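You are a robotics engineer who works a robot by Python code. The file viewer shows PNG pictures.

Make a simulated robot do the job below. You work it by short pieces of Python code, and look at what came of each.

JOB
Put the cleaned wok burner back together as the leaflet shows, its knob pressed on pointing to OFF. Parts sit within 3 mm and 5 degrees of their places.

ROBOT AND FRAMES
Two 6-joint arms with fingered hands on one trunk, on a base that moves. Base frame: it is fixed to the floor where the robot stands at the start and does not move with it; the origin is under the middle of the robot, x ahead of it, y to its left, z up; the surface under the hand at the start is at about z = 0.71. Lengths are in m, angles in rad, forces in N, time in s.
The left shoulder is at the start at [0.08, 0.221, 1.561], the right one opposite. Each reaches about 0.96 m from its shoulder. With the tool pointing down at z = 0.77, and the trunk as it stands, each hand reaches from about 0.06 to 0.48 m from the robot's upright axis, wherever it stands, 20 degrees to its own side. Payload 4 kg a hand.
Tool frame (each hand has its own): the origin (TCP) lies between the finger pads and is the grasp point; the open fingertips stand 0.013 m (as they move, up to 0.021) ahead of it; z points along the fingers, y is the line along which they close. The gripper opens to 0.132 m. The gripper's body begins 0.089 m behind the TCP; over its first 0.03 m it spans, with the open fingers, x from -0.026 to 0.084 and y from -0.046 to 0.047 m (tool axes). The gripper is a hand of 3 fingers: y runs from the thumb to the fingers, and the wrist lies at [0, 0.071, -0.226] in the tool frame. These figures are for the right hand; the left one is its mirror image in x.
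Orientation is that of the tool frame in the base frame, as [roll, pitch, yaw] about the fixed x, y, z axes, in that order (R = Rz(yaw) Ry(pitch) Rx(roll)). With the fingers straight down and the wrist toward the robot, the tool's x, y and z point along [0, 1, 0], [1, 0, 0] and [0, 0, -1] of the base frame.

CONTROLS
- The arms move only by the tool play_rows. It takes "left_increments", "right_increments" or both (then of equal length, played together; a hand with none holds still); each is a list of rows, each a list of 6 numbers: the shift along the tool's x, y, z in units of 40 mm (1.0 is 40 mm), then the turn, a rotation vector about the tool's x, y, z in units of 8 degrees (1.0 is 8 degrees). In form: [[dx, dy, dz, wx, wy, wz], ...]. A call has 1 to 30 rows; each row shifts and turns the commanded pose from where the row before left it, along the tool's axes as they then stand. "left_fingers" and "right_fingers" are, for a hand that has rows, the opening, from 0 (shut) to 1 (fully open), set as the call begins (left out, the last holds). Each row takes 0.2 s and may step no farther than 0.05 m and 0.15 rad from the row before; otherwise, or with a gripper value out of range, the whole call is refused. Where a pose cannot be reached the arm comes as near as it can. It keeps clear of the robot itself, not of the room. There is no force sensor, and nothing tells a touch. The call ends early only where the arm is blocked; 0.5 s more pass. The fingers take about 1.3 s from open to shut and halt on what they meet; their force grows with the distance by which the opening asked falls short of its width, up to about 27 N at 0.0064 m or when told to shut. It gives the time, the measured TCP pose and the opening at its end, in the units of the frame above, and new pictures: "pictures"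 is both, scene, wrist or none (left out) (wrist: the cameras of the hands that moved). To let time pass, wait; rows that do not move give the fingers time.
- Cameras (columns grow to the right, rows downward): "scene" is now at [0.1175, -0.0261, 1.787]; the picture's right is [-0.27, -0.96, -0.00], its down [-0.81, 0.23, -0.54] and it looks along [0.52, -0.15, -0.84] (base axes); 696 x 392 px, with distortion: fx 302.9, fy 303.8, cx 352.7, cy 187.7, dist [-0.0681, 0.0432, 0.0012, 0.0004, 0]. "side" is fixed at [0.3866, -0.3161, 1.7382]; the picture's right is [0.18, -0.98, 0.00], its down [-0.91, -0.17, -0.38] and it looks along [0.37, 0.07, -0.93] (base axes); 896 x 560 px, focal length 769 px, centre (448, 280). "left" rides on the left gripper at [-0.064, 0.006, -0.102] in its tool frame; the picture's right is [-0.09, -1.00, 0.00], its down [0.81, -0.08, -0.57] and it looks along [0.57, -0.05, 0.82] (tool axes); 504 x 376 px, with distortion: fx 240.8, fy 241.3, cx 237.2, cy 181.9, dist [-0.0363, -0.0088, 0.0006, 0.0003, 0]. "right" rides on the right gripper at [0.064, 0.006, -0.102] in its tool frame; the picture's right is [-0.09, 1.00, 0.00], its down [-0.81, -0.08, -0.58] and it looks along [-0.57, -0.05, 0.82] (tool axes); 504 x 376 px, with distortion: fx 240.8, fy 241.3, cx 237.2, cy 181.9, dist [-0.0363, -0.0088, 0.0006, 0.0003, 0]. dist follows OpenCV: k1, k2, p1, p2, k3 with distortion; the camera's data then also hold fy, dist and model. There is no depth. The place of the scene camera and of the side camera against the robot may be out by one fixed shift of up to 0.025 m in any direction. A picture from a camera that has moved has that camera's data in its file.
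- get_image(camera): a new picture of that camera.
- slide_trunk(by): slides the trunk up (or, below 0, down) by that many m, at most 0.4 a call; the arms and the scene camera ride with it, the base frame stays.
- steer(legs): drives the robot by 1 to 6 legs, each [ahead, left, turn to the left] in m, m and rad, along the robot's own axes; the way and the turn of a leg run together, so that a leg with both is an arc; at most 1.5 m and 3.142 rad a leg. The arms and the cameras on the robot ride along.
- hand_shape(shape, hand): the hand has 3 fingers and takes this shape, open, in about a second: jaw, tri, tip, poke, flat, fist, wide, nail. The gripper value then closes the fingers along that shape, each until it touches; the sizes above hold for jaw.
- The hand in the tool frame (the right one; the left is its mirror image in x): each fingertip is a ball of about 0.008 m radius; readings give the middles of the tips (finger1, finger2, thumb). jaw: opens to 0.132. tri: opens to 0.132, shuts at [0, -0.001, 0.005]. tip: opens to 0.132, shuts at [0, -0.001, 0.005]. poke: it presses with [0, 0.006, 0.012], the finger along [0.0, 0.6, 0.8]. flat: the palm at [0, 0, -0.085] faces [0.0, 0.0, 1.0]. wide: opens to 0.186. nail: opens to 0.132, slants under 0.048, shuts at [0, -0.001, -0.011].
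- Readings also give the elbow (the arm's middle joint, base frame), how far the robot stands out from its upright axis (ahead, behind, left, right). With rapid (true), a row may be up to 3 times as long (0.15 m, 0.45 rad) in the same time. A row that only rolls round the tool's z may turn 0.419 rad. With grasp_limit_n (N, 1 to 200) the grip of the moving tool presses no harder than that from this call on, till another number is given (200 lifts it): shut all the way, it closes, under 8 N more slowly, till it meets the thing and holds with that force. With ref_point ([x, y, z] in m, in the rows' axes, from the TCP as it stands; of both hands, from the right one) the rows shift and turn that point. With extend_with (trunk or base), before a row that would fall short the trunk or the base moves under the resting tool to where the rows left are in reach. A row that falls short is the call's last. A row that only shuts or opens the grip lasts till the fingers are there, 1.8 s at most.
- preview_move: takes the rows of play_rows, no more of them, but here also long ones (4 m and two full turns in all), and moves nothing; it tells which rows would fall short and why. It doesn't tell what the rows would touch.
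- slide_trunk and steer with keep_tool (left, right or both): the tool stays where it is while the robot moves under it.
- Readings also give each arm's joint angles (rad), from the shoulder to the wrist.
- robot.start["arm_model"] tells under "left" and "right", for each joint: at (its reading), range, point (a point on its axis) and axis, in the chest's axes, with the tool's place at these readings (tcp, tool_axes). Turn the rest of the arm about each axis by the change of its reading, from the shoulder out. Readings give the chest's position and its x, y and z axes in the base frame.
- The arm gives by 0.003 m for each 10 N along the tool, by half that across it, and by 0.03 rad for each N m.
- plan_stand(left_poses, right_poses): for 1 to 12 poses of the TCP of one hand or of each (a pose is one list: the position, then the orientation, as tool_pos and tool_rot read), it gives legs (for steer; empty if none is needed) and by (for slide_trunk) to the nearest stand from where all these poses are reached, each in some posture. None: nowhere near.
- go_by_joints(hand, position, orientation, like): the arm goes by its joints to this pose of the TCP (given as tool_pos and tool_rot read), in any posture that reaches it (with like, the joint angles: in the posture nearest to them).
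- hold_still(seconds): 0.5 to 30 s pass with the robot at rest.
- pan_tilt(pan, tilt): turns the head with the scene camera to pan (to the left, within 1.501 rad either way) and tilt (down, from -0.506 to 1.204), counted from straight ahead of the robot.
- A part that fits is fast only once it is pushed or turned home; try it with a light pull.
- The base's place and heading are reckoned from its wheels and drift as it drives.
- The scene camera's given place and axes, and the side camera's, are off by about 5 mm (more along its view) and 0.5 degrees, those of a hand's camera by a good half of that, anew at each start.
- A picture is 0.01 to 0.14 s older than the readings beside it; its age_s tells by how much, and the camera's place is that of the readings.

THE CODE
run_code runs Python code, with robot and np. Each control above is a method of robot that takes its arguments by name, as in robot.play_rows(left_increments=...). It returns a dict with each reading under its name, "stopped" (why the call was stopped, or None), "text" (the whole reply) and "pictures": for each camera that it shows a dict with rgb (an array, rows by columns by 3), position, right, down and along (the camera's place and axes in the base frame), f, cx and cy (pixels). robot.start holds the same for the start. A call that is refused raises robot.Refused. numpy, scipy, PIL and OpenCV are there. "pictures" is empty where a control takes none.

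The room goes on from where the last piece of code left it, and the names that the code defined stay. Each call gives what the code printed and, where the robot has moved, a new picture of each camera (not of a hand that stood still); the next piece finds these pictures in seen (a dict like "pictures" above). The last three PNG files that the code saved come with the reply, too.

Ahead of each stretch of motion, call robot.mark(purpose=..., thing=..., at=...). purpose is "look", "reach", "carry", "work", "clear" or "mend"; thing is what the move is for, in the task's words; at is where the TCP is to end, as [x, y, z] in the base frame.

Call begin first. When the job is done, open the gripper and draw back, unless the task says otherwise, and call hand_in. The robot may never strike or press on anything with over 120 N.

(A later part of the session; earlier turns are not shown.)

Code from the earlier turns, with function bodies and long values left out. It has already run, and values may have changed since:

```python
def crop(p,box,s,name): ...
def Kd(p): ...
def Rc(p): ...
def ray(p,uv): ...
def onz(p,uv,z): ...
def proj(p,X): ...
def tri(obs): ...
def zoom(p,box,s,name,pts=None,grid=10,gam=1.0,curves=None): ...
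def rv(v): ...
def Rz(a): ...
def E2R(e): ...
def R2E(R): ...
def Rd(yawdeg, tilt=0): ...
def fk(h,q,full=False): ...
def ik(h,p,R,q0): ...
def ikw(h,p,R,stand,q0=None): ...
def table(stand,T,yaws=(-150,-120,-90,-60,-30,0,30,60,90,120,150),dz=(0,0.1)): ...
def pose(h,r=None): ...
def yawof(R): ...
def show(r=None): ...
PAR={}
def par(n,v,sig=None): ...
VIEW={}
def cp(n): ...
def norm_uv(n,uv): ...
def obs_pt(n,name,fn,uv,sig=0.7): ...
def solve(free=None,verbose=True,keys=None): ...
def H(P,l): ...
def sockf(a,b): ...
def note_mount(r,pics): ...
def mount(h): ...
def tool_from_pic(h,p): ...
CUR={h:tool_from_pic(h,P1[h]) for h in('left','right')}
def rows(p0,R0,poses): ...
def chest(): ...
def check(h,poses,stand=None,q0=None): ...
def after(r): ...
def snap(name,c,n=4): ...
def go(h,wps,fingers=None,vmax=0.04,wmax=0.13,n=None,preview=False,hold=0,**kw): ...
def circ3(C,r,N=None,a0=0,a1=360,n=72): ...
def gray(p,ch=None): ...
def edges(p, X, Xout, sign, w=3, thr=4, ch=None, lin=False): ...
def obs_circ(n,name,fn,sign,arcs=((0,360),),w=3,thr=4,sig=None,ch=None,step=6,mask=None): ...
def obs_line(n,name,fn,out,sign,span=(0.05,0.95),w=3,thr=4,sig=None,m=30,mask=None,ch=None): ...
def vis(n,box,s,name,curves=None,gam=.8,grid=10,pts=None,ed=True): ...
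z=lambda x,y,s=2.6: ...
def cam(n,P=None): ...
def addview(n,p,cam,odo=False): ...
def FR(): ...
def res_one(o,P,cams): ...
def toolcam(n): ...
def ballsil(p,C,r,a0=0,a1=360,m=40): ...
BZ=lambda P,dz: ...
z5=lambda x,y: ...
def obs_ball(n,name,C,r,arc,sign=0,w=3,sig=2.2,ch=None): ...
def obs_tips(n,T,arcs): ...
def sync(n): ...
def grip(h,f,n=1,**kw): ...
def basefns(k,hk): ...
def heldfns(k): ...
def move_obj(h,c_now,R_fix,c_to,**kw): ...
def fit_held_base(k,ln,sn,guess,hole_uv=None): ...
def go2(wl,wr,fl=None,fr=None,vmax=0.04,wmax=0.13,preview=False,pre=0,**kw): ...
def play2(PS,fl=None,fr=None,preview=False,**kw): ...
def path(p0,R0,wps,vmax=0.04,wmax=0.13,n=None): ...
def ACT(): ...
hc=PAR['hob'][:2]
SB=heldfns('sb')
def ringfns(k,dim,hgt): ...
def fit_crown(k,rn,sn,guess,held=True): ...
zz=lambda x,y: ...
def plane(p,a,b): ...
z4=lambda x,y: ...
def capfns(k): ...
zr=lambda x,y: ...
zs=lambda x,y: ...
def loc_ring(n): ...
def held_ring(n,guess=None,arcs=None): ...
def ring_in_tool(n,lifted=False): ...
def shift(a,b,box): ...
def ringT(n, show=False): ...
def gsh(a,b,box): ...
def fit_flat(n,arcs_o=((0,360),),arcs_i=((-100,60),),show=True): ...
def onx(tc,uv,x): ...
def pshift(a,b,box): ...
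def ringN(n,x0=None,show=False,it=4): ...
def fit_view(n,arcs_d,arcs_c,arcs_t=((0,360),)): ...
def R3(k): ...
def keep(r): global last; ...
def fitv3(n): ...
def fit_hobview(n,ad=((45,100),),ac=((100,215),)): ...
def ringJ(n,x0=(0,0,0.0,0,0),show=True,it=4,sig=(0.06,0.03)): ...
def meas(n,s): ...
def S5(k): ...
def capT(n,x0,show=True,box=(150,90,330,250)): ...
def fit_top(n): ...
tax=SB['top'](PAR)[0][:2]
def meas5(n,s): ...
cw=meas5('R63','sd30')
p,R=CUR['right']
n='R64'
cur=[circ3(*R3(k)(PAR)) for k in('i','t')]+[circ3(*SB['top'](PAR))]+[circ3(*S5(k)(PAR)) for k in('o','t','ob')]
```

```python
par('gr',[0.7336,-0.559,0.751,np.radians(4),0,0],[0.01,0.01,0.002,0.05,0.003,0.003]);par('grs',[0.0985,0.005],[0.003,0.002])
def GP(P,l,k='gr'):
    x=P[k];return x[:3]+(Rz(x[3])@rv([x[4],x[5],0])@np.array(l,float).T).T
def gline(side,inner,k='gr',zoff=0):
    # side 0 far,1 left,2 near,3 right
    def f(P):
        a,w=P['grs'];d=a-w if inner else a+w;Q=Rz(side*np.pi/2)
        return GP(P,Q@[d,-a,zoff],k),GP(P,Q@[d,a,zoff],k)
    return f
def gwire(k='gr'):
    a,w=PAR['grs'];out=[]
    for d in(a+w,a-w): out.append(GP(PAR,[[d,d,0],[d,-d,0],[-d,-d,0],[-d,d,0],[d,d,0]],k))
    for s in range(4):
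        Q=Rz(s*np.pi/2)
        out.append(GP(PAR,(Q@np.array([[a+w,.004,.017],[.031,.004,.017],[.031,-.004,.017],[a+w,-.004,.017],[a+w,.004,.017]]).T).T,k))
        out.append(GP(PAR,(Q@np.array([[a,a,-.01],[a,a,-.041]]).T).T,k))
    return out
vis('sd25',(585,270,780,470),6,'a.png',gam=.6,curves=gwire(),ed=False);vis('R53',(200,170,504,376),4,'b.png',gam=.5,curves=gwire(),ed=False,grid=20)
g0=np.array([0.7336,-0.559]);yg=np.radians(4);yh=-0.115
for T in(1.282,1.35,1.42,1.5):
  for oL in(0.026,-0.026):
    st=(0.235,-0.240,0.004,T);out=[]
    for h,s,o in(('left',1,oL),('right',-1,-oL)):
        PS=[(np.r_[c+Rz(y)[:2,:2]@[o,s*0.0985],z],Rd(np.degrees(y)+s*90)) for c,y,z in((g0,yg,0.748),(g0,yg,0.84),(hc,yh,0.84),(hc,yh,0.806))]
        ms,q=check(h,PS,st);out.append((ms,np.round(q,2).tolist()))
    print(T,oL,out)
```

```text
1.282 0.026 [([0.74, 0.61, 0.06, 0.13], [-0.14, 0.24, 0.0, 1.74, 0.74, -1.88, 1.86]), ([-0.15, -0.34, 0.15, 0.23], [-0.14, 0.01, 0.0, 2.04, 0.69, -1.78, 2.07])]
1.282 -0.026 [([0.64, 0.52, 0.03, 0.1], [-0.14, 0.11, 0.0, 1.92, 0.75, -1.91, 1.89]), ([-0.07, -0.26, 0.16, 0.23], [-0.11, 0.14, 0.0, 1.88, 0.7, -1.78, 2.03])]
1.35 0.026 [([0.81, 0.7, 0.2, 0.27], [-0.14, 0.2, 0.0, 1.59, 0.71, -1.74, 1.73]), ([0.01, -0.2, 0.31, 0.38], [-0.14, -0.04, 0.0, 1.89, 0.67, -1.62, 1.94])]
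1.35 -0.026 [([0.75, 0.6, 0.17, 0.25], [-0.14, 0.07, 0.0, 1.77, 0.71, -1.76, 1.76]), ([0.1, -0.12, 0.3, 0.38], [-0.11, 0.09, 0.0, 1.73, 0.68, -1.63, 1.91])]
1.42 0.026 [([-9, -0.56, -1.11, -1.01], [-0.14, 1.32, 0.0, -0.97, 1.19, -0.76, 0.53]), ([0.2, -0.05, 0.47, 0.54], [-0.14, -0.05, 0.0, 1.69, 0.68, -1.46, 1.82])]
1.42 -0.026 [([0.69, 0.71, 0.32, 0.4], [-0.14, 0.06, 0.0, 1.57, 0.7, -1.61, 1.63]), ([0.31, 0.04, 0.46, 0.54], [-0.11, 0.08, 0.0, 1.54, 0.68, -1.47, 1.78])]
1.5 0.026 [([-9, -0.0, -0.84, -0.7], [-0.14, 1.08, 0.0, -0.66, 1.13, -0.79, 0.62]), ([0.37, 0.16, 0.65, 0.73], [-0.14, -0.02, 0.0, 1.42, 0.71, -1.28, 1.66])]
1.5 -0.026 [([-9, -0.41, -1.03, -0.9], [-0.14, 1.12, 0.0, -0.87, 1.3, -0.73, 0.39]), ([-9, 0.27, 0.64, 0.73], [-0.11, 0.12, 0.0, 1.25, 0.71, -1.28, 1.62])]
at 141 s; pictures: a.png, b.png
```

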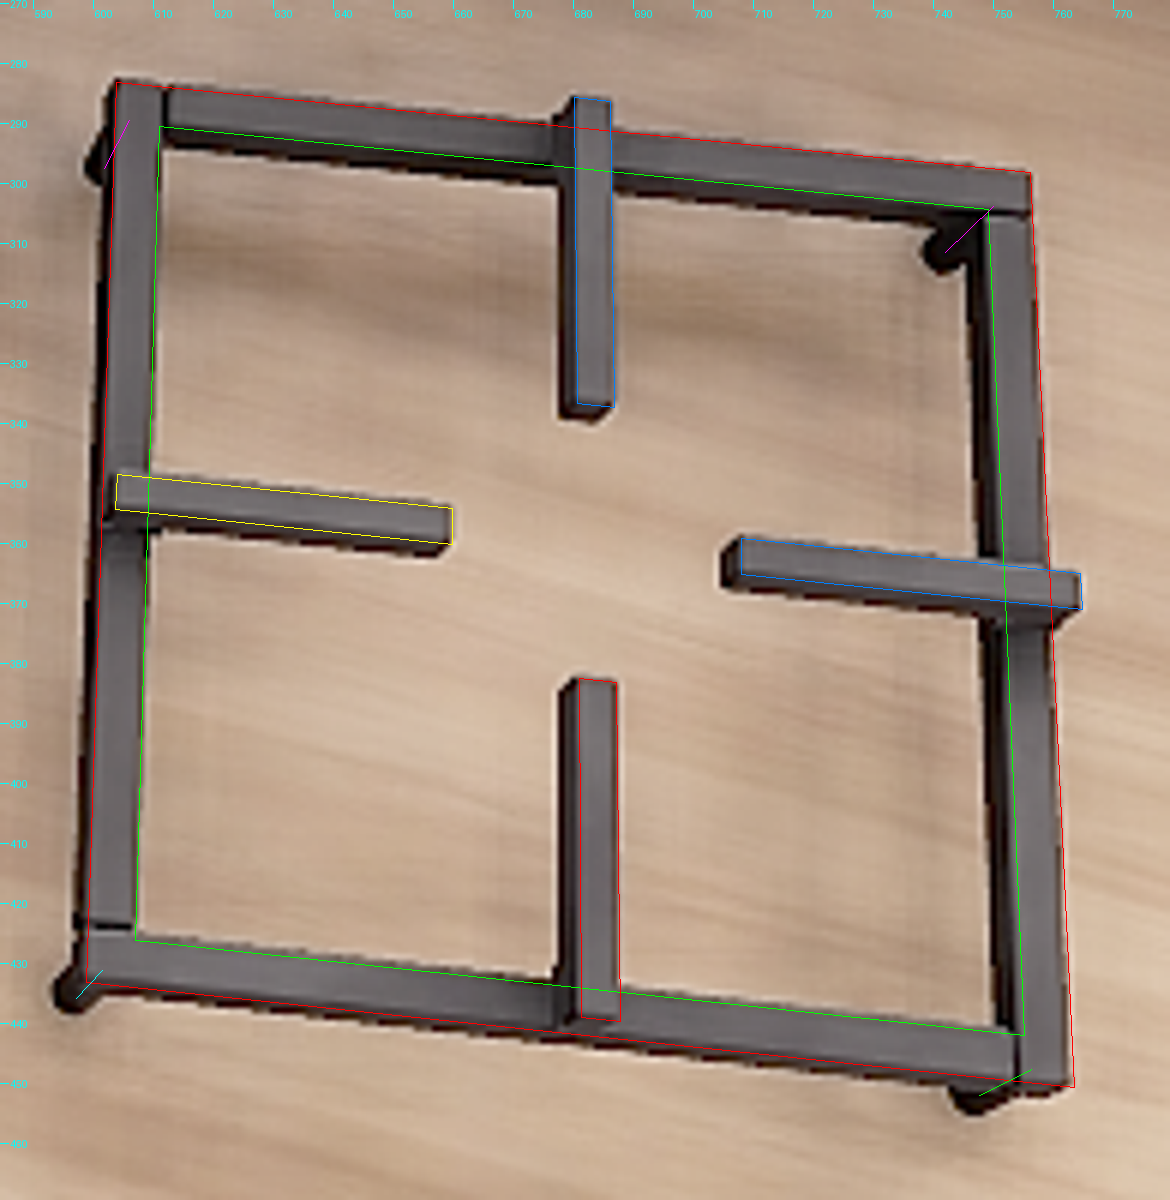

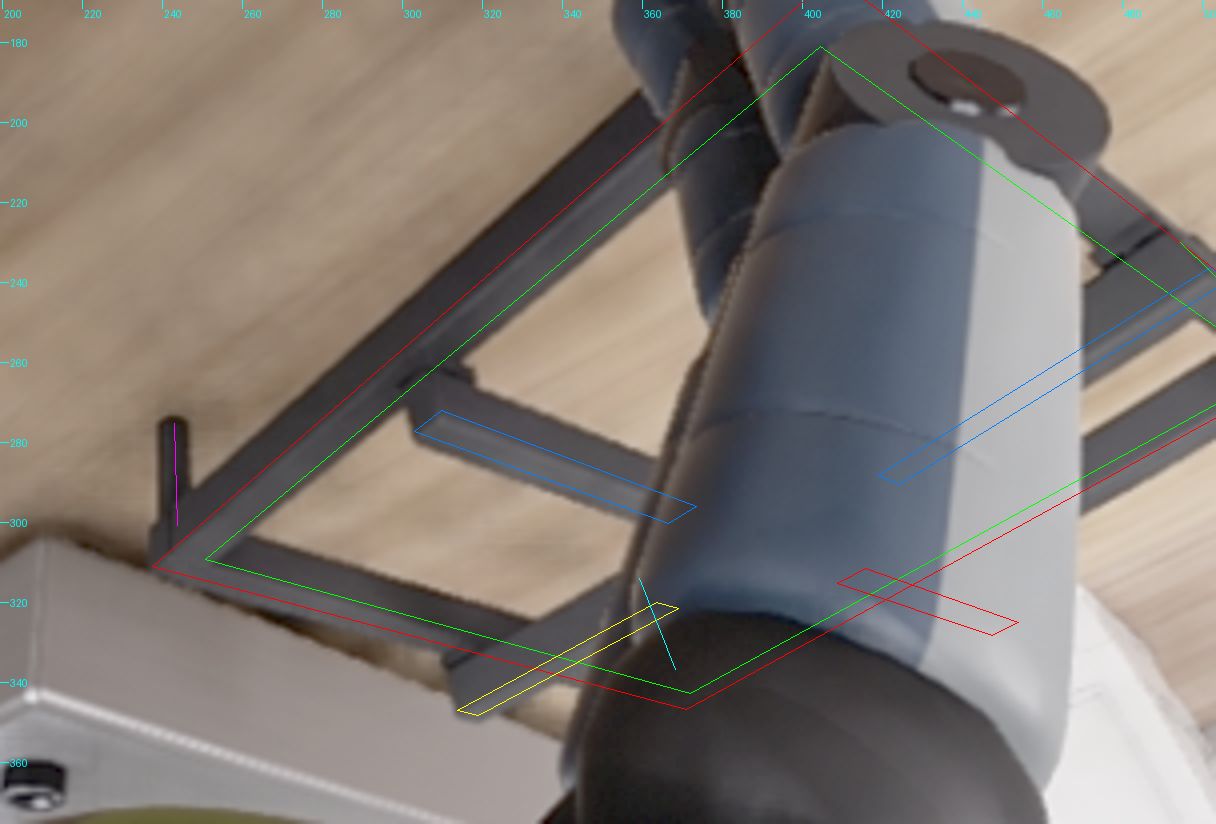

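```python
def fit_gr(n,k='gr',sides=(0,1,2,3),free=None,mask=None,w=2,verbose=True):
    # top edges that the side camera sees against the background, and the edges between top and dark flank
    for it in range(3):
        c=[]
        for s in sides:
            Q=Rz(PAR[k][3]+s*np.pi/2);out=Q@[1.,0,0];p=cp(n)
            for inner in(0,1):
                A,B=gline(s,inner,k)(PAR);o=-out if inner else out
                facing=(p['position']-(A+B)/2)@o>0
                for j,sp in enumerate(((0.1,0.4),(0.6,0.9))):
                    c.append(obs_line(n,'g%d%d%d'%(s,inner,j),gline(s,inner,k,-0.012 if facing else 0),o,1,span=sp,w=w+(it==0),thr=4,m=10,mask=mask))
        solve(free or [k],verbose and it==2,keys=lambda q:q[0]==n and q[1][0]=='g')
    return c
fit_gr('sd25',free=['gr','grs']);print(np.degrees(PAR['gr'][3]))
vis('sd25',(585,270,780,470),6,'a.png',gam=.6,curves=gwire())
g0=PAR['gr'][:2].copy();yg=PAR['gr'][3]
seed={'left':np.array([-0.6,0.6,0,1.2,0.5,-1.2,1.6]),'right':np.array([0.4,0.1,0,1.5,0.9,-1.6,1.6])}
for T in(1.42,1.44,1.46,1.48):
    st=(0.235,-0.240,0.004,T);out=[]
    for h,s,o in(('left',1,-0.026),('right',-1,0.026)):
        PS=[(np.r_[c+Rz(y)[:2,:2]@[o,s*0.0985],z],Rd(np.degrees(y)+s*90)) for c,y,z in((g0,yg,0.80),(g0,yg,0.748),(g0,yg,0.84),(g0*.5+hc*.5,0,0.84),(hc,yh,0.84),(hc,yh,0.806))]
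        ms,q=check(h,PS,st,seed[h]);out.append(ms)
    kn=[check('left',[(np.array([0.80,0.0,0.85]),Rd(y)),(np.array([0.85,0.05,0.78]),Rd(y)),(np.array([0.85,0.05,0.73]),Rd(y))],st,np.array([0.2,0.3,0,1.5,0.6,-1.5,1.8]))[0][-1] for y in(30,60,90,120,150)]
    sp=[check('left',[(np.array([0.5645,-0.224,0.83]),Rd(y)),(np.array([0.5645,-0.224,0.785]),Rd(y))],st,np.array([-0.3,0,0,1.8,0.6,-1.5,1.6]))[0] for y in(0,30,60,90,120,150)]
    print(T,out,'knob',kn,'spindle',sp)
```

```text
gr [ 0.734  -0.5585  0.7509  0.066   0.001  -0.0011] +- [0.7 0.5 2.  1.2 2.4 2.3]
grs [0.0982 0.0057] +- [0.2 0.1]
sd25/g000 0.11; sd25/g001 0.16; sd25/g010 0.16; sd25/g011 0.08; sd25/g100 0.20; sd25/g101 0.18; sd25/g110 0.21; sd25/g111 0.19; sd25/g200 0.16; sd25/g201 0.14; sd25/g210 0.17; sd25/g211 0.16; sd25/g300 0.16; sd25/g301 0.17; sd25/g310 0.15; sd25/g311 0.15
3.7832926991000497
1.42 [[0.79, 0.69, 0.71, 0.64, 0.32, 0.4], [0.15, 0.31, 0.04, 0.18, 0.46, 0.54]] knob [-9, -9, -9, 0.71, 0.9] spindle [[-0.26, -0.14], [-0.02, 0.09], [0.29, 0.39], [0.61, 0.74], [0.38, 0.43], [-0.39, -0.42]]
1.44 [[0.84, 0.51, 0.75, 0.69, 0.37, 0.45], [0.2, 0.4, 0.09, 0.22, 0.51, 0.58]] knob [-9, -9, -9, 0.55, 0.8] spindle [[-0.21, -0.09], [0.03, 0.13], [0.34, 0.44], [0.66, 0.79], [0.4, 0.45], [-0.4, -0.43]]
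1.46 [[0.76, -9, -0.61, -1.03, -1.17, -1.06], [0.27, 0.34, 0.15, 0.27, 0.55, 0.63]] knob [-9, -9, -9, -9, 0.65] spindle [[-0.16, -0.03], [0.07, 0.18], [0.38, 0.48], [0.73, 0.84], [0.42, 0.48], [-0.42, -0.45]]
1.48 [[0.63, -9, -0.52, -0.97, -1.1, -0.98], [0.34, -9, -0.57, -0.93, -1.07, -0.95]] knob [-9, -9, -9, -9, 0.43] spindle [[-0.1, 0.02], [0.12, 0.23], [0.43, 0.53], [0.78, 0.88], [0.45, 0.51], [-0.43, -0.47]]
at 141 s; pictures: a.png
```

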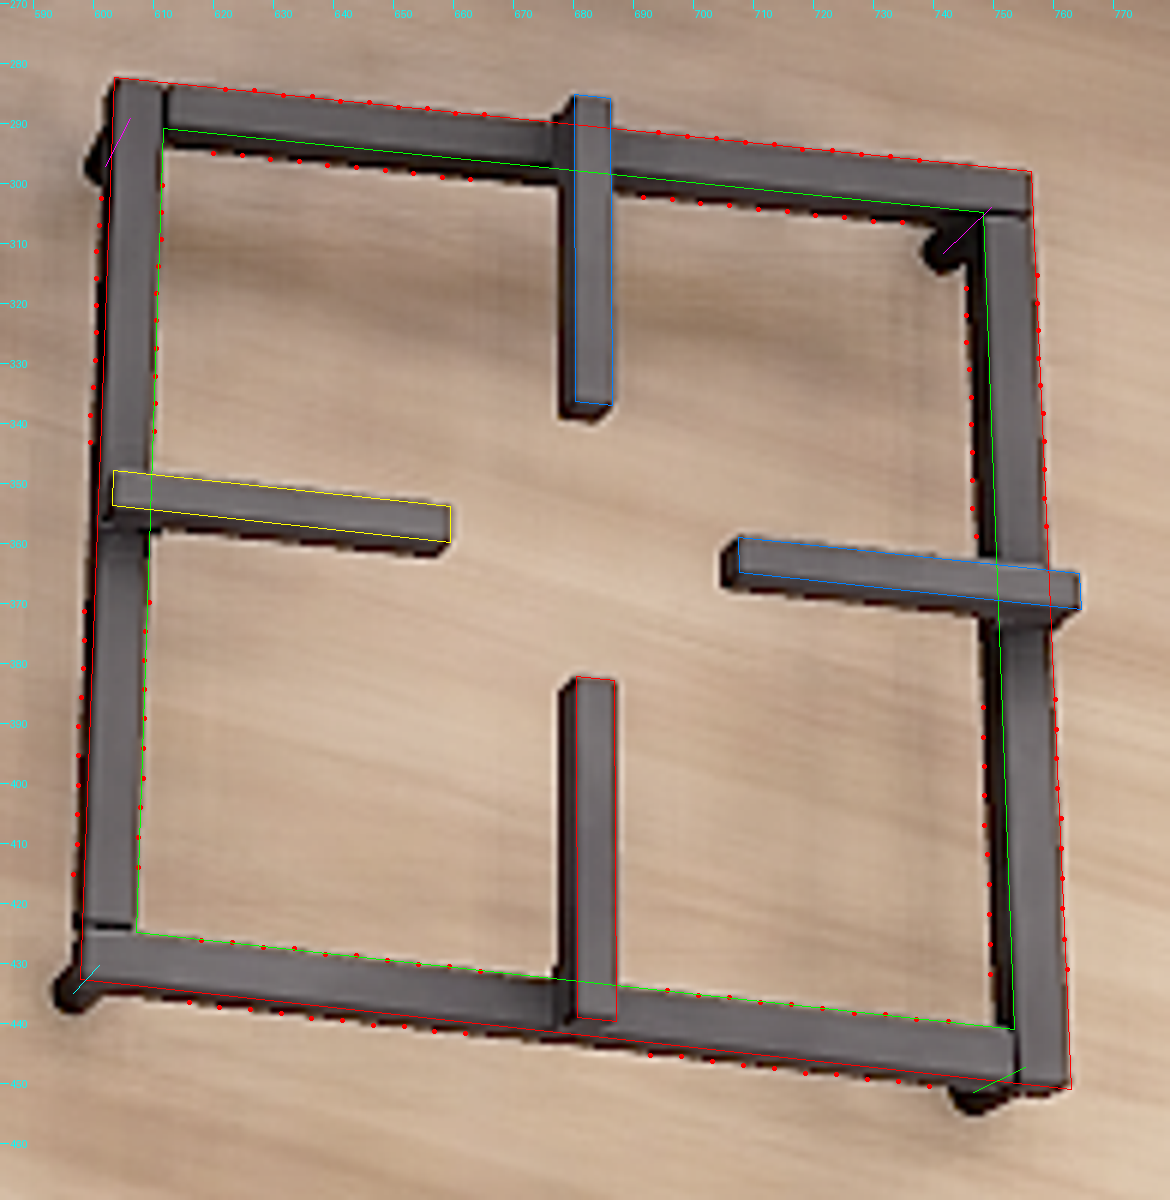

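```python
p,R=CUR['right']
robot.mark(purpose='clear',thing='small cap',at=[float(p[0]),float(p[1]),float(p[2]+0.153)])
r=after(robot.slide_trunk(by=0.153));r=after(robot.hand_shape(shape='jaw',hand='right'));show();print(r['chest position'])
snap('R65','right');snap('L16','left');snap('sd32','side',8)
def gtargets(c,y,z,tl=0):
    out={}
    for h,s,o in(('left',1,-0.026),('right',-1,0.026)):
        out[h]=(np.r_[c+Rz(y)[:2,:2]@[o,s*(0.0982+0.0005)],z],Rd(np.degrees(y)+s*90))
    return out
T0=gtargets(g0,yg,0.79)
wl=[(np.array([0.72,-0.20,0.93]),Rd(112)),(np.r_[T0['left'][0][:2]+[0.0,0.05],0.845],Rd(96)),T0['left']]
wr=[(np.array([0.755,-0.47,0.885]),Rd(-112)),(np.r_[T0['right'][0][:2]+[0.0,0.03],0.825],Rd(-91)),T0['right']]
PS=go2(wl,wr,preview=True,vmax=0.045)
print([round(float(np.linalg.norm(a[0]-b[0])),3) for a,b in zip(PS['left'],PS['right'])])
```

```text
t 144.5 stopped None
left [0.7501 0.0404 1.0148] yaw 129.9 z [-0.0026 -0.0001 -1.    ] w 0.0558 q [0.278, 0.192, 0.0, 2.007, 0.649, -1.813, 2.274]
right [ 0.7213 -0.2413  0.9526] yaw -132.1 z [ 0.0145  0.0146 -0.9998] w 0.1291 q [-0.426, 0.079, 0.0, 1.943, 0.271, -1.353, 2.768]
base [0.2347, -0.2358, 0.004] chest [0.2342, -0.2391, 1.4323]
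[0.2342, -0.2391, 1.4323]
left 14 ([0.21, 0.25, 0.3, 0.37, 0.43, 0.49, 0.56, 0.62, 0.66, 0.68, 0.7, 0.75, 0.81, 0.84], array([-0.7772,  0.48  ,  0.    ,  0.8963,  0.5768, -0.9078,  2.1597]))
right 14 ([0.28, 0.39, 0.53, 0.55, 0.5, 0.45, 0.39, 0.33, 0.27, 0.21, 0.17, 0.16, 0.19, 0.21], array([ 0.5334,  0.4529,  0.    ,  0.9381,  0.5765, -1.7937,  0.9883]))
every row is in reach
left fingertips at the last pose, as now bent (base frame): [[0.712, -0.426, 0.784], [0.688, -0.427, 0.784], [0.705, -0.499, 0.784]]
right fingertips at the last pose, as now bent (base frame): [[0.782, -0.727, 0.784], [0.758, -0.729, 0.784], [0.761, -0.583, 0.784]]
[0.288, 0.28, 0.271, 0.263, 0.255, 0.247, 0.24, 0.233, 0.227, 0.221, 0.215, 0.21, 0.206, 0.204]
at 144 s; pictures: scene, right, left, side
```

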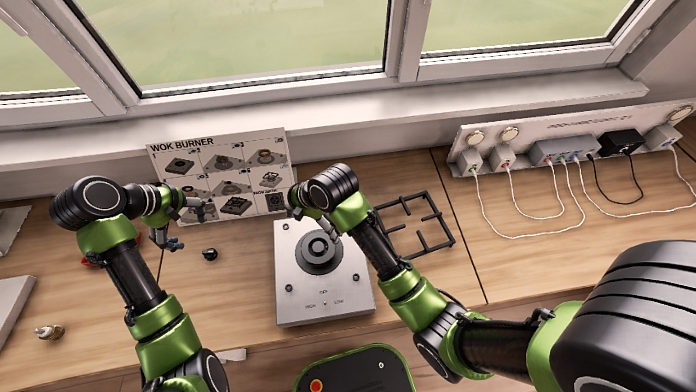

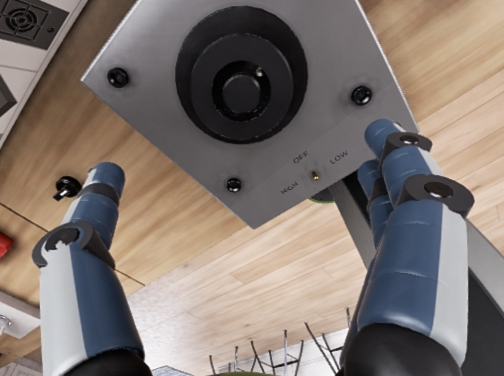

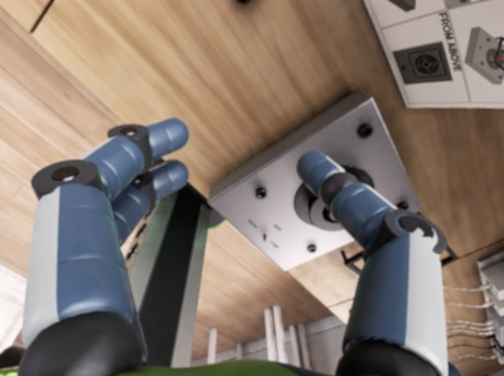

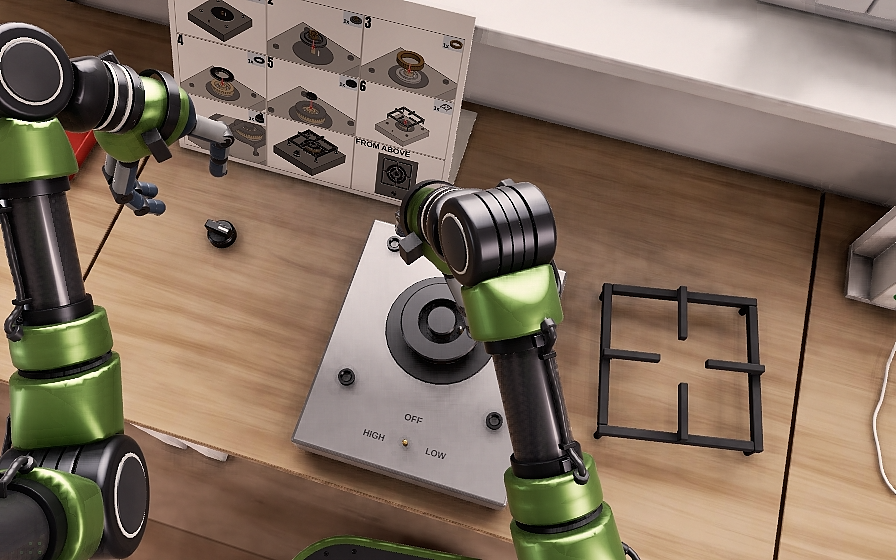

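```python
robot.mark(purpose='reach',thing='pan support',at=[float(v) for v in np.r_[T0['right'][0][:2],0.745]])
r=go2(wl,wr,fl=0.27,fr=0.27,vmax=0.045);print(r['left_fingertips'],r['right_fingertips'],r['chest position'])
snap('R66','right');snap('L17','left');snap('sd33','side',8)
vis('R66',(0,0,504,376),2.5,'a.png',gam=.6,curves=gwire(),grid=20);vis('L17',(0,0,504,376),2.5,'b.png',gam=.6,curves=gwire(),grid=20)
zoom(VIEW['sd33']['p'],(195,208,247,260),18,'c.png',gam=.6,grid=5);
```

```text
left t 148.7 at [ 0.7057 -0.4598  0.7886] yaw 94.03 z [ 0.0053  0.0057 -1.    ] err mm [ 4.2  1.9 -1.4] w 0.0344
right t 148.7 at [ 0.7649 -0.6545  0.7896] yaw -86.36 z [-0.0057  0.0013 -1.    ] err mm [-1.6  0.7 -0.4] w 0.0373
[[-0.0115, 0.0253, 0.0044], [0.0122, 0.0257, 0.0052], [-0.0002, -0.0267, 0.0049]] [[0.012, 0.0267, 0.0054], [-0.0114, 0.0262, 0.0044], [-0.0002, -0.0272, 0.0037]] [0.2352, -0.2427, 1.4332]
at 149 s; pictures: scene, right, left, side, a.png, b.png, c.png
```

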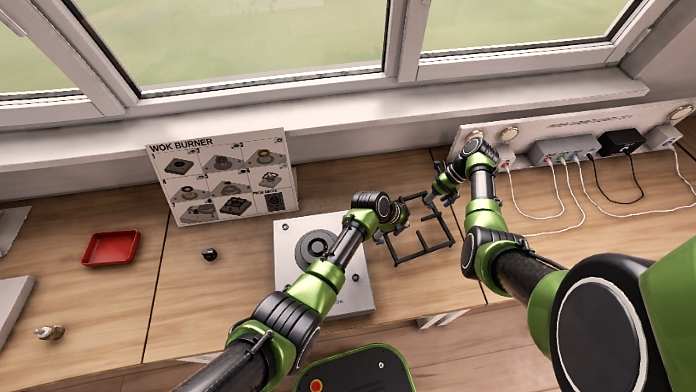

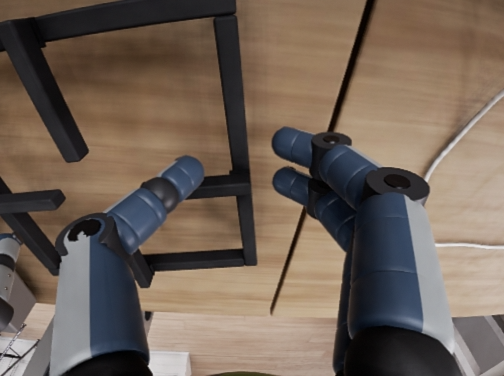

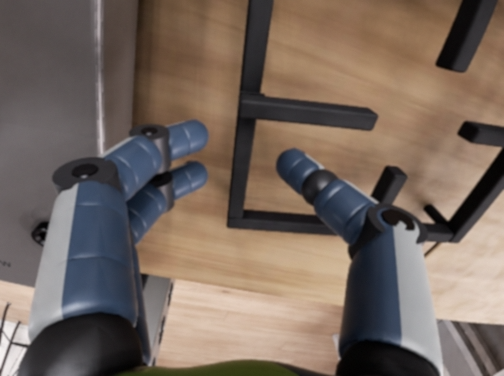

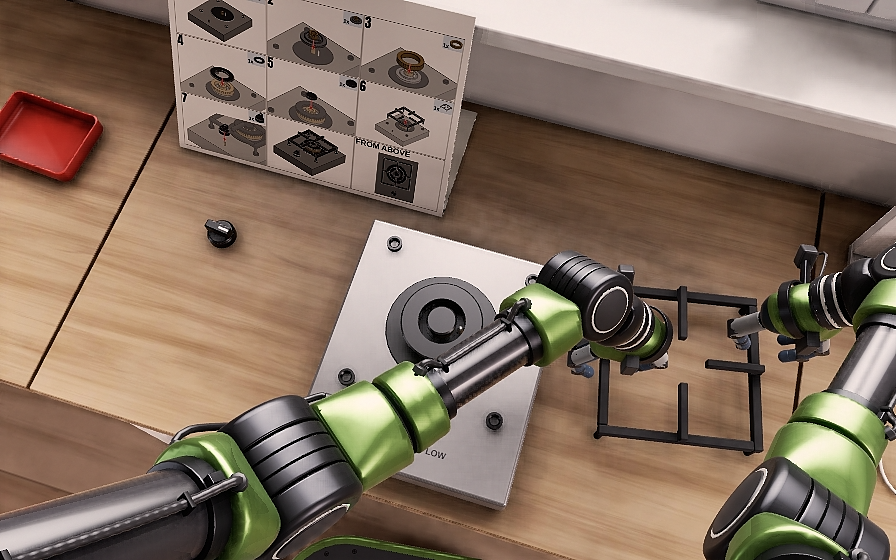

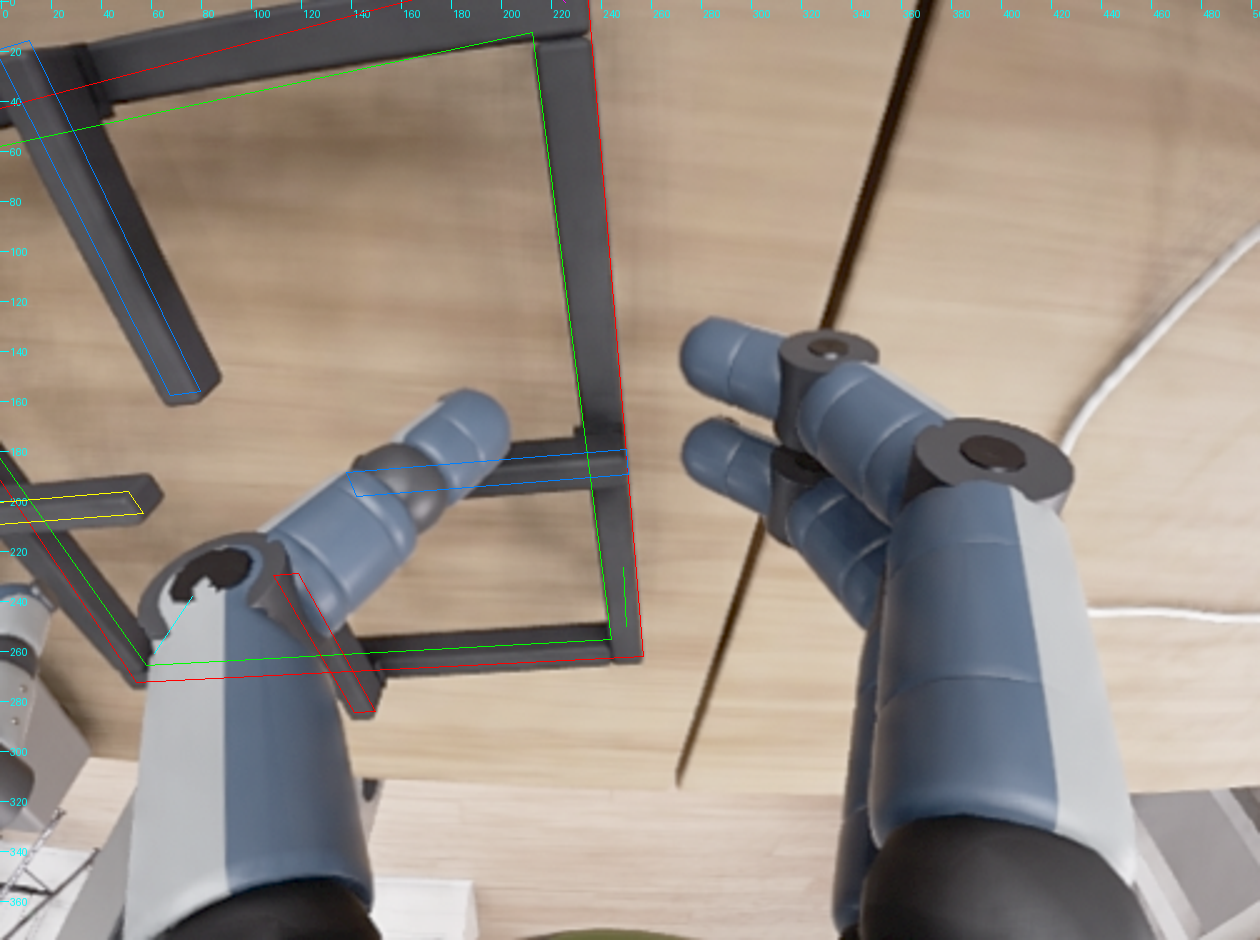

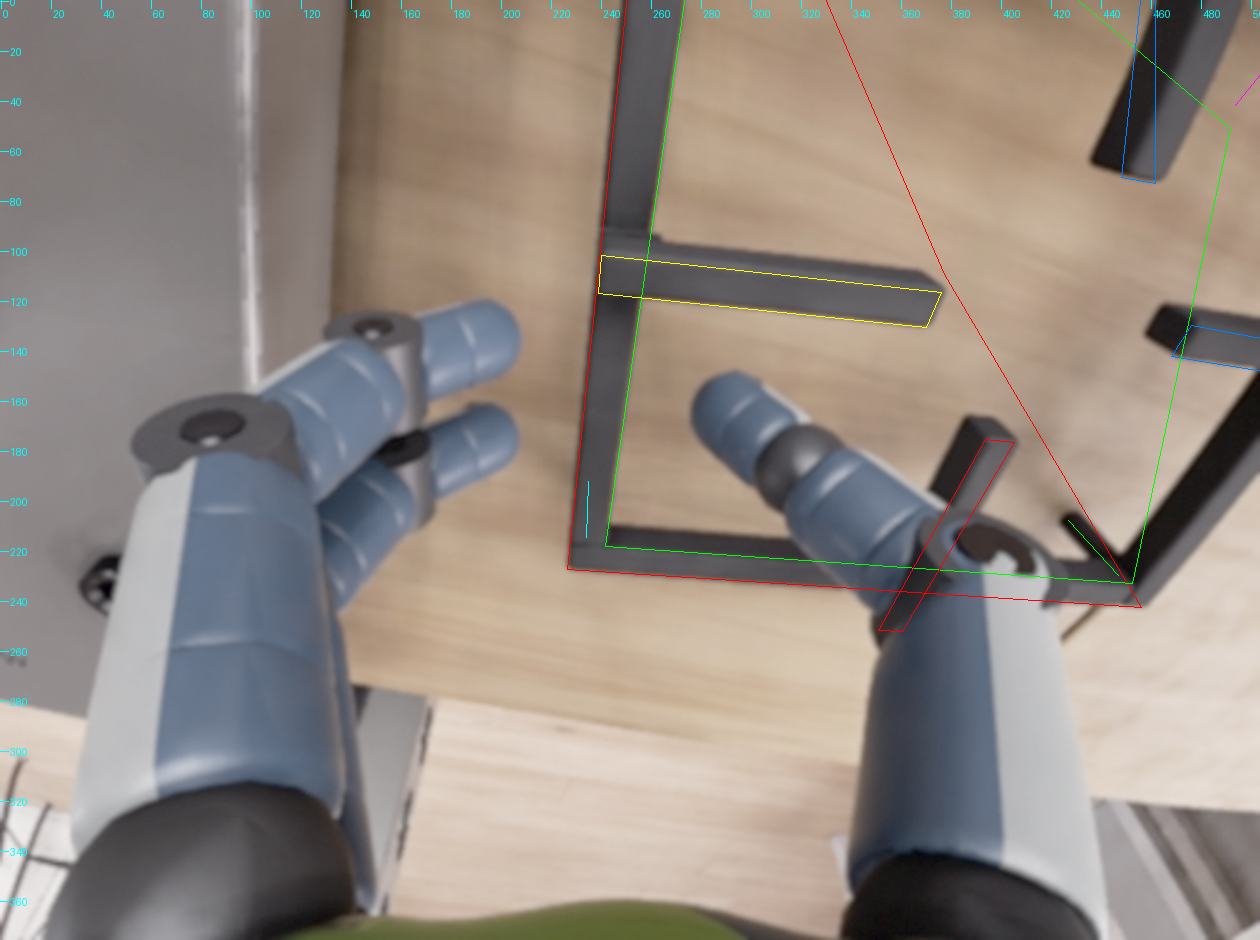

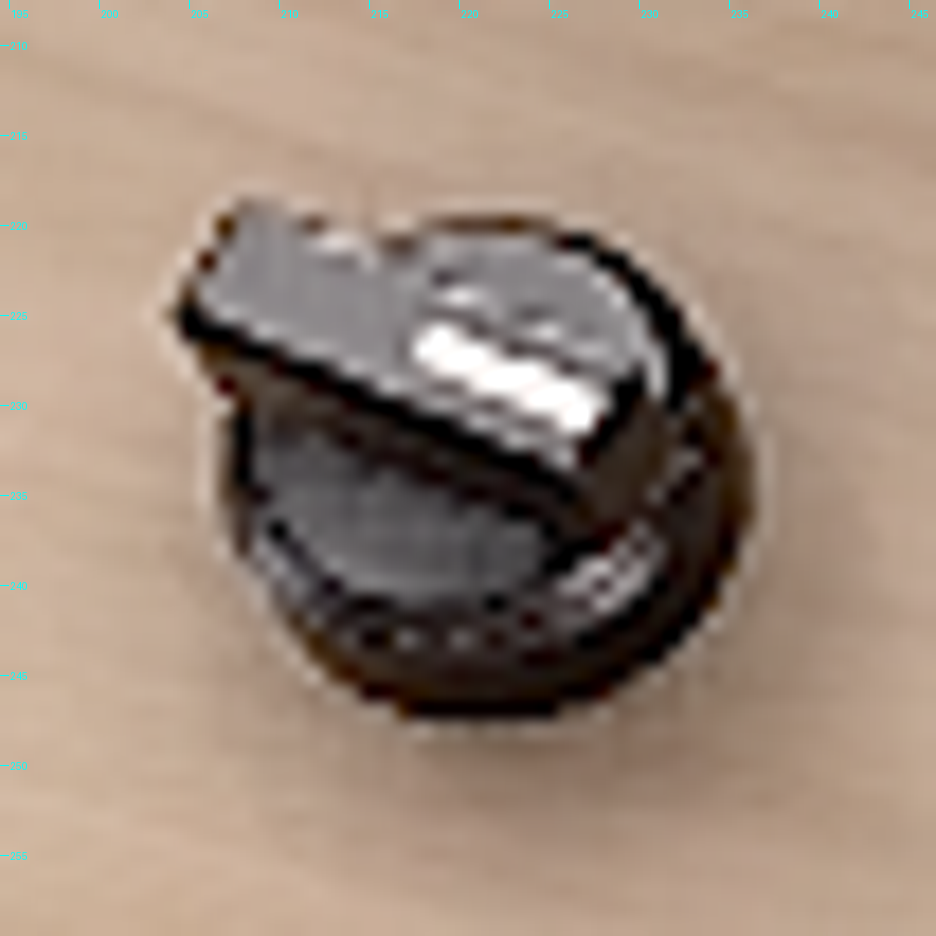

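```python
for h in('left','right'): CUR[h]=(0.7*T0[h][0]+0.3*CUR[h][0],CUR[h][1])
T1=gtargets(g0,yg,0.7475)
r=go2([T1['left']],[T1['right']],vmax=0.016);print(r['chest position'])
snap('R67','right');snap('L18','left');snap('sd34','side',4)
def gwire2(k='gr'):
    a,w=PAR['grs'];out=[];t=np.linspace(0,1,12)[:,None]
    for s in(1,3):
        for inner in(0,1):
            A,B=gline(s,inner,k)(PAR);out.append(A+t*(B-A))
    for inner in(0,1):
        A,B=gline(2,inner,k)(PAR);out.append(A+t*(B-A))
    return out
def vis2(n,box,s,f,k='gr',extra=()):
    p=cp(n);cs=[]
    for c in list(gwire2(k))+list(extra):
        v=c-p['position'];d=v@p['along'];ok=(d>0.02)&(np.linalg.norm(v,axis=1)<1.55*d)
        if ok.sum()>1: cs.append(c[ok])
    return vis(n,box,s,f,gam=.6,curves=cs,grid=20)
vis2('R67',(100,40,400,340),3.6,'a.png');vis2('L18',(100,40,400,340),3.6,'b.png');
```

```text
left t 150.6 at [ 0.7025 -0.4609  0.744 ] yaw 93.59 z [ 0.0029 -0.0016 -1.    ] err mm [ 1.   0.9 -3.5] w 0.0344
right t 150.6 at [ 0.7665 -0.6555  0.7462] yaw -86.30 z [ 0.0011 -0.0008 -1.    ] err mm [ 0.  -0.3 -1.3] w 0.0373
[0.2354, -0.2429, 1.4332]
at 151 s; pictures: scene, right, left, side, a.png, b.png
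```

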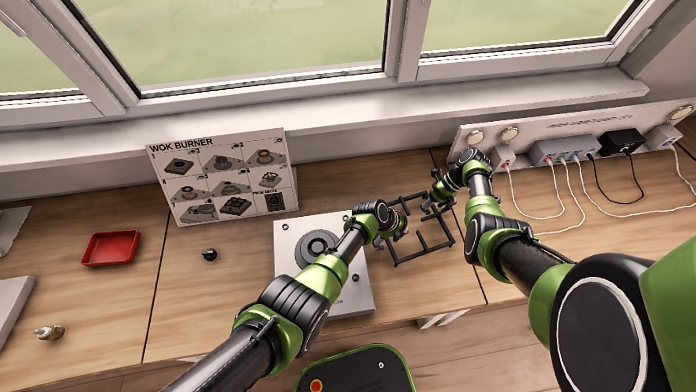

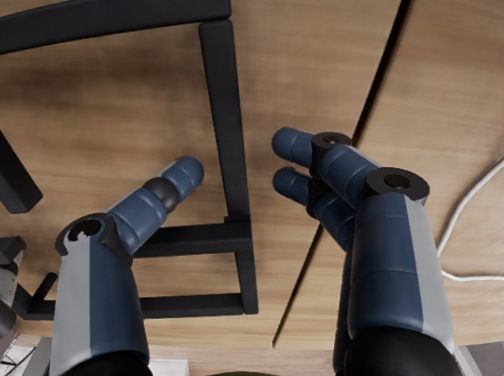

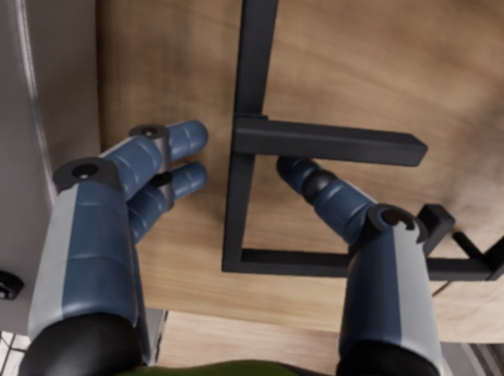

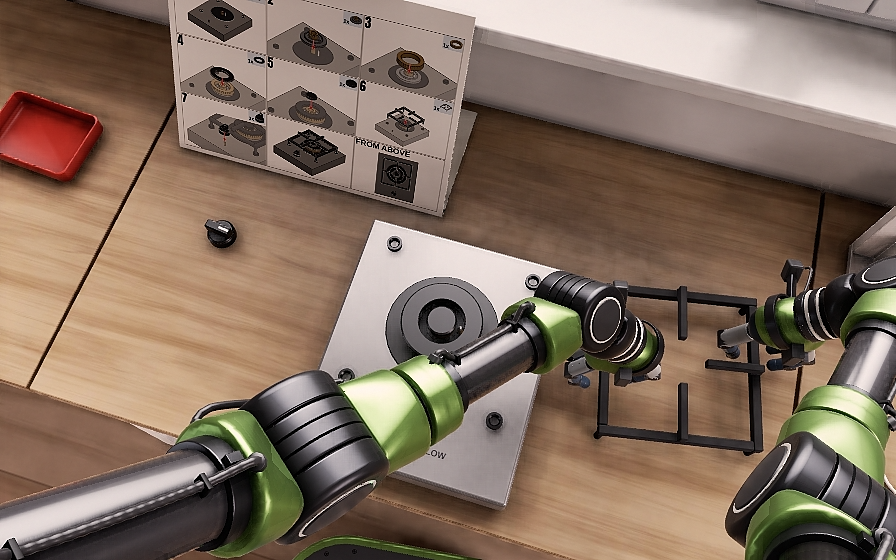

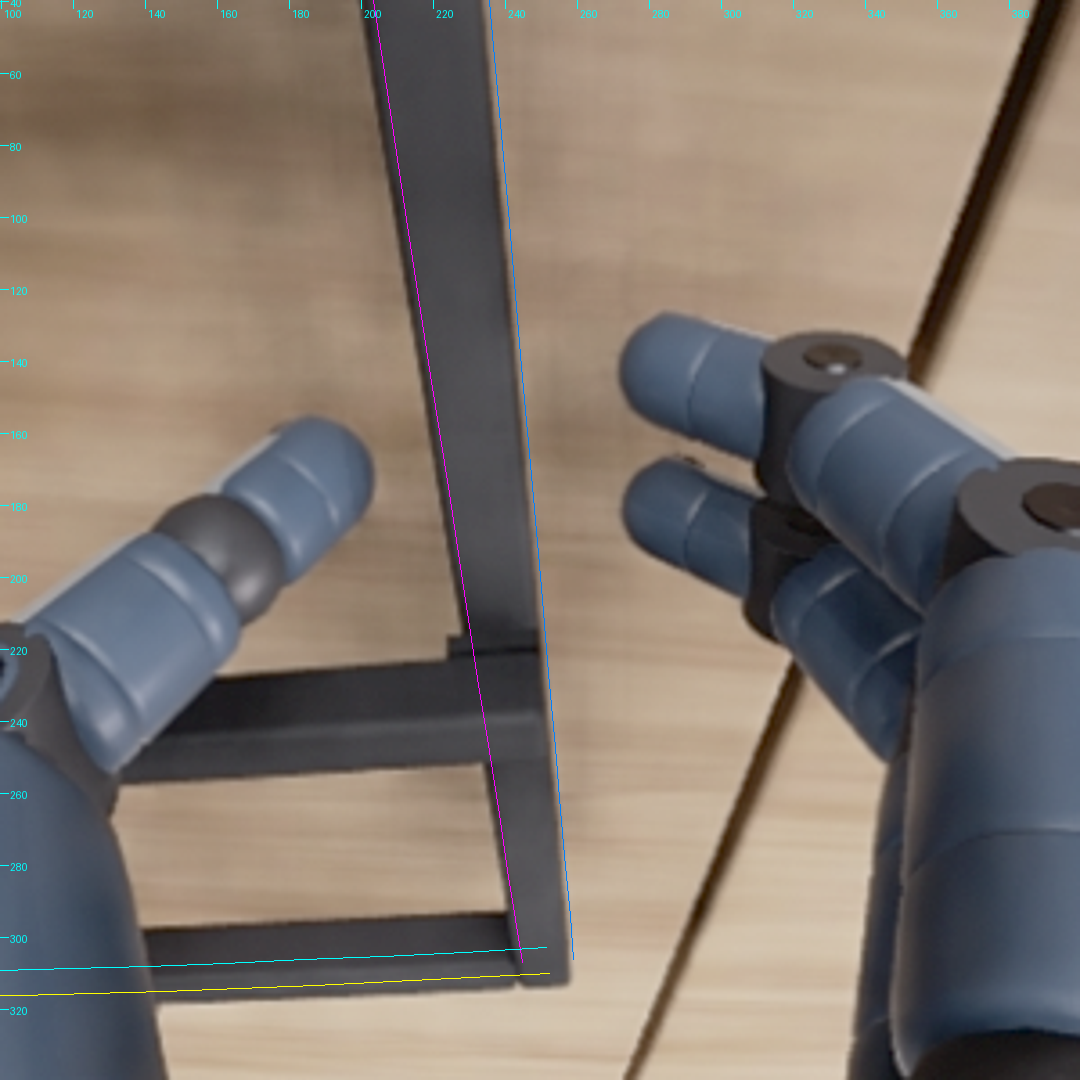

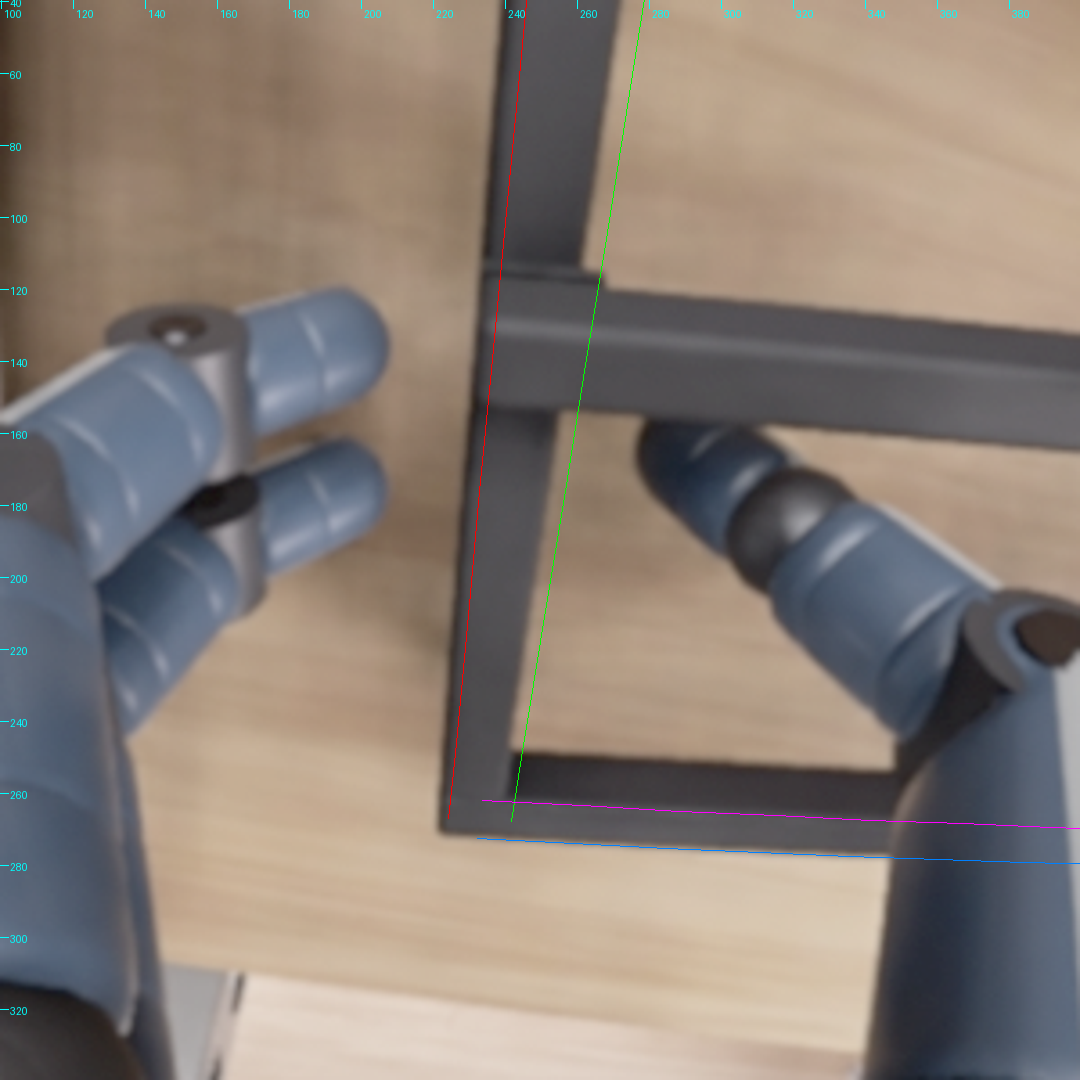

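```python
def prong(side,e,k='gr',z=0.017,w=0.0047):
    def f(P):
        Q=Rz(side*np.pi/2);return GP(P,Q@[0.035,e*w,z],k),GP(P,Q@[0.09,e*w,z],k)
    return f
def fit_hand_gr(n,side,k='gr',verbose=True,w0=7):
    for it in range(3):
        w=max(2,w0-2*it);Qo=Rz(PAR[k][3]+side*np.pi/2)@[1.,0,0];Qn=Rz(PAR[k][3])@[-1.,0,0];c=[]
        sp=((0.62,0.85),(0.05,0.25)) if side==3 else ((0.3,0.42),(0.85,0.97))
        if side==3: sp=((0.72,0.88),(0.05,0.35))
        for j,s_ in enumerate(sp):
            c.append(obs_line(n,'go%d'%j,gline(side,0,k),Qo,1,span=s_,w=w,m=10));c.append(obs_line(n,'gi%d'%j,gline(side,1,k),-Qo,1,span=s_,w=w,m=10))
        s_=(0.68,0.92) if side==3 else (0.08,0.32)
        s_=(0.08,0.32) if side==3 else (0.68,0.92)
        c.append(obs_line(n,'gn',gline(2,0,k),Qn,1,span=s_,w=w,m=10))
        c.append(obs_line(n,'gp',prong(side,1 if side==1 else -1,k),Qn,1,span=(0.55,0.95) if side==3 else (0.0,0.35),w=w,m=10))
        solve(['v_'+n],verbose and it==2,keys=lambda q:q[0]==n)
    print(c);return sync(n)
for n,s,h in(('R67',3,'right'),('L18',1,'left')):
    old=CUR[h];p,R=fit_hand_gr(n,s);print(h,p,'local',Rz(-yg)@(p-PAR['gr'][:3]))
vis2('R67',(100,0,400,340),3.2,'a.png');vis2('L18',(150,0,450,340),3.2,'b.png');
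```

```text
v_R67 [ 0.0002 -0.0007 -0.0031  0.0003 -0.0007  0.0009] +- [0.4 0.2 0.4 1.4 1.5 0.8]
R67/go0 0.54; R67/gi0 0.58; R67/go1 0.33; R67/gi1 0.83; R67/gp 0.13; R67/gn 0.25
[10, 10, 10, 8, 3, 10]
right [ 0.7667 -0.6563  0.7431] local [ 0.0263 -0.0997 -0.0078]
v_L18 [-0.0001 -0.0022 -0.001  -0.002   0.0007 -0.0007] +- [0.2 0.1 0.4 1.4 1.6 0.7]
L18/go0 0.40; L18/gi0 0.34; L18/go1 0.09; L18/gi1 0.06; L18/gn 0.16; L18/gp 0.05
[10, 10, 10, 4, 7, 10]
left [ 0.7023 -0.4633  0.7431] local [-0.0253  0.0971 -0.0078]
at 151 s; pictures: a.png, b.png
```

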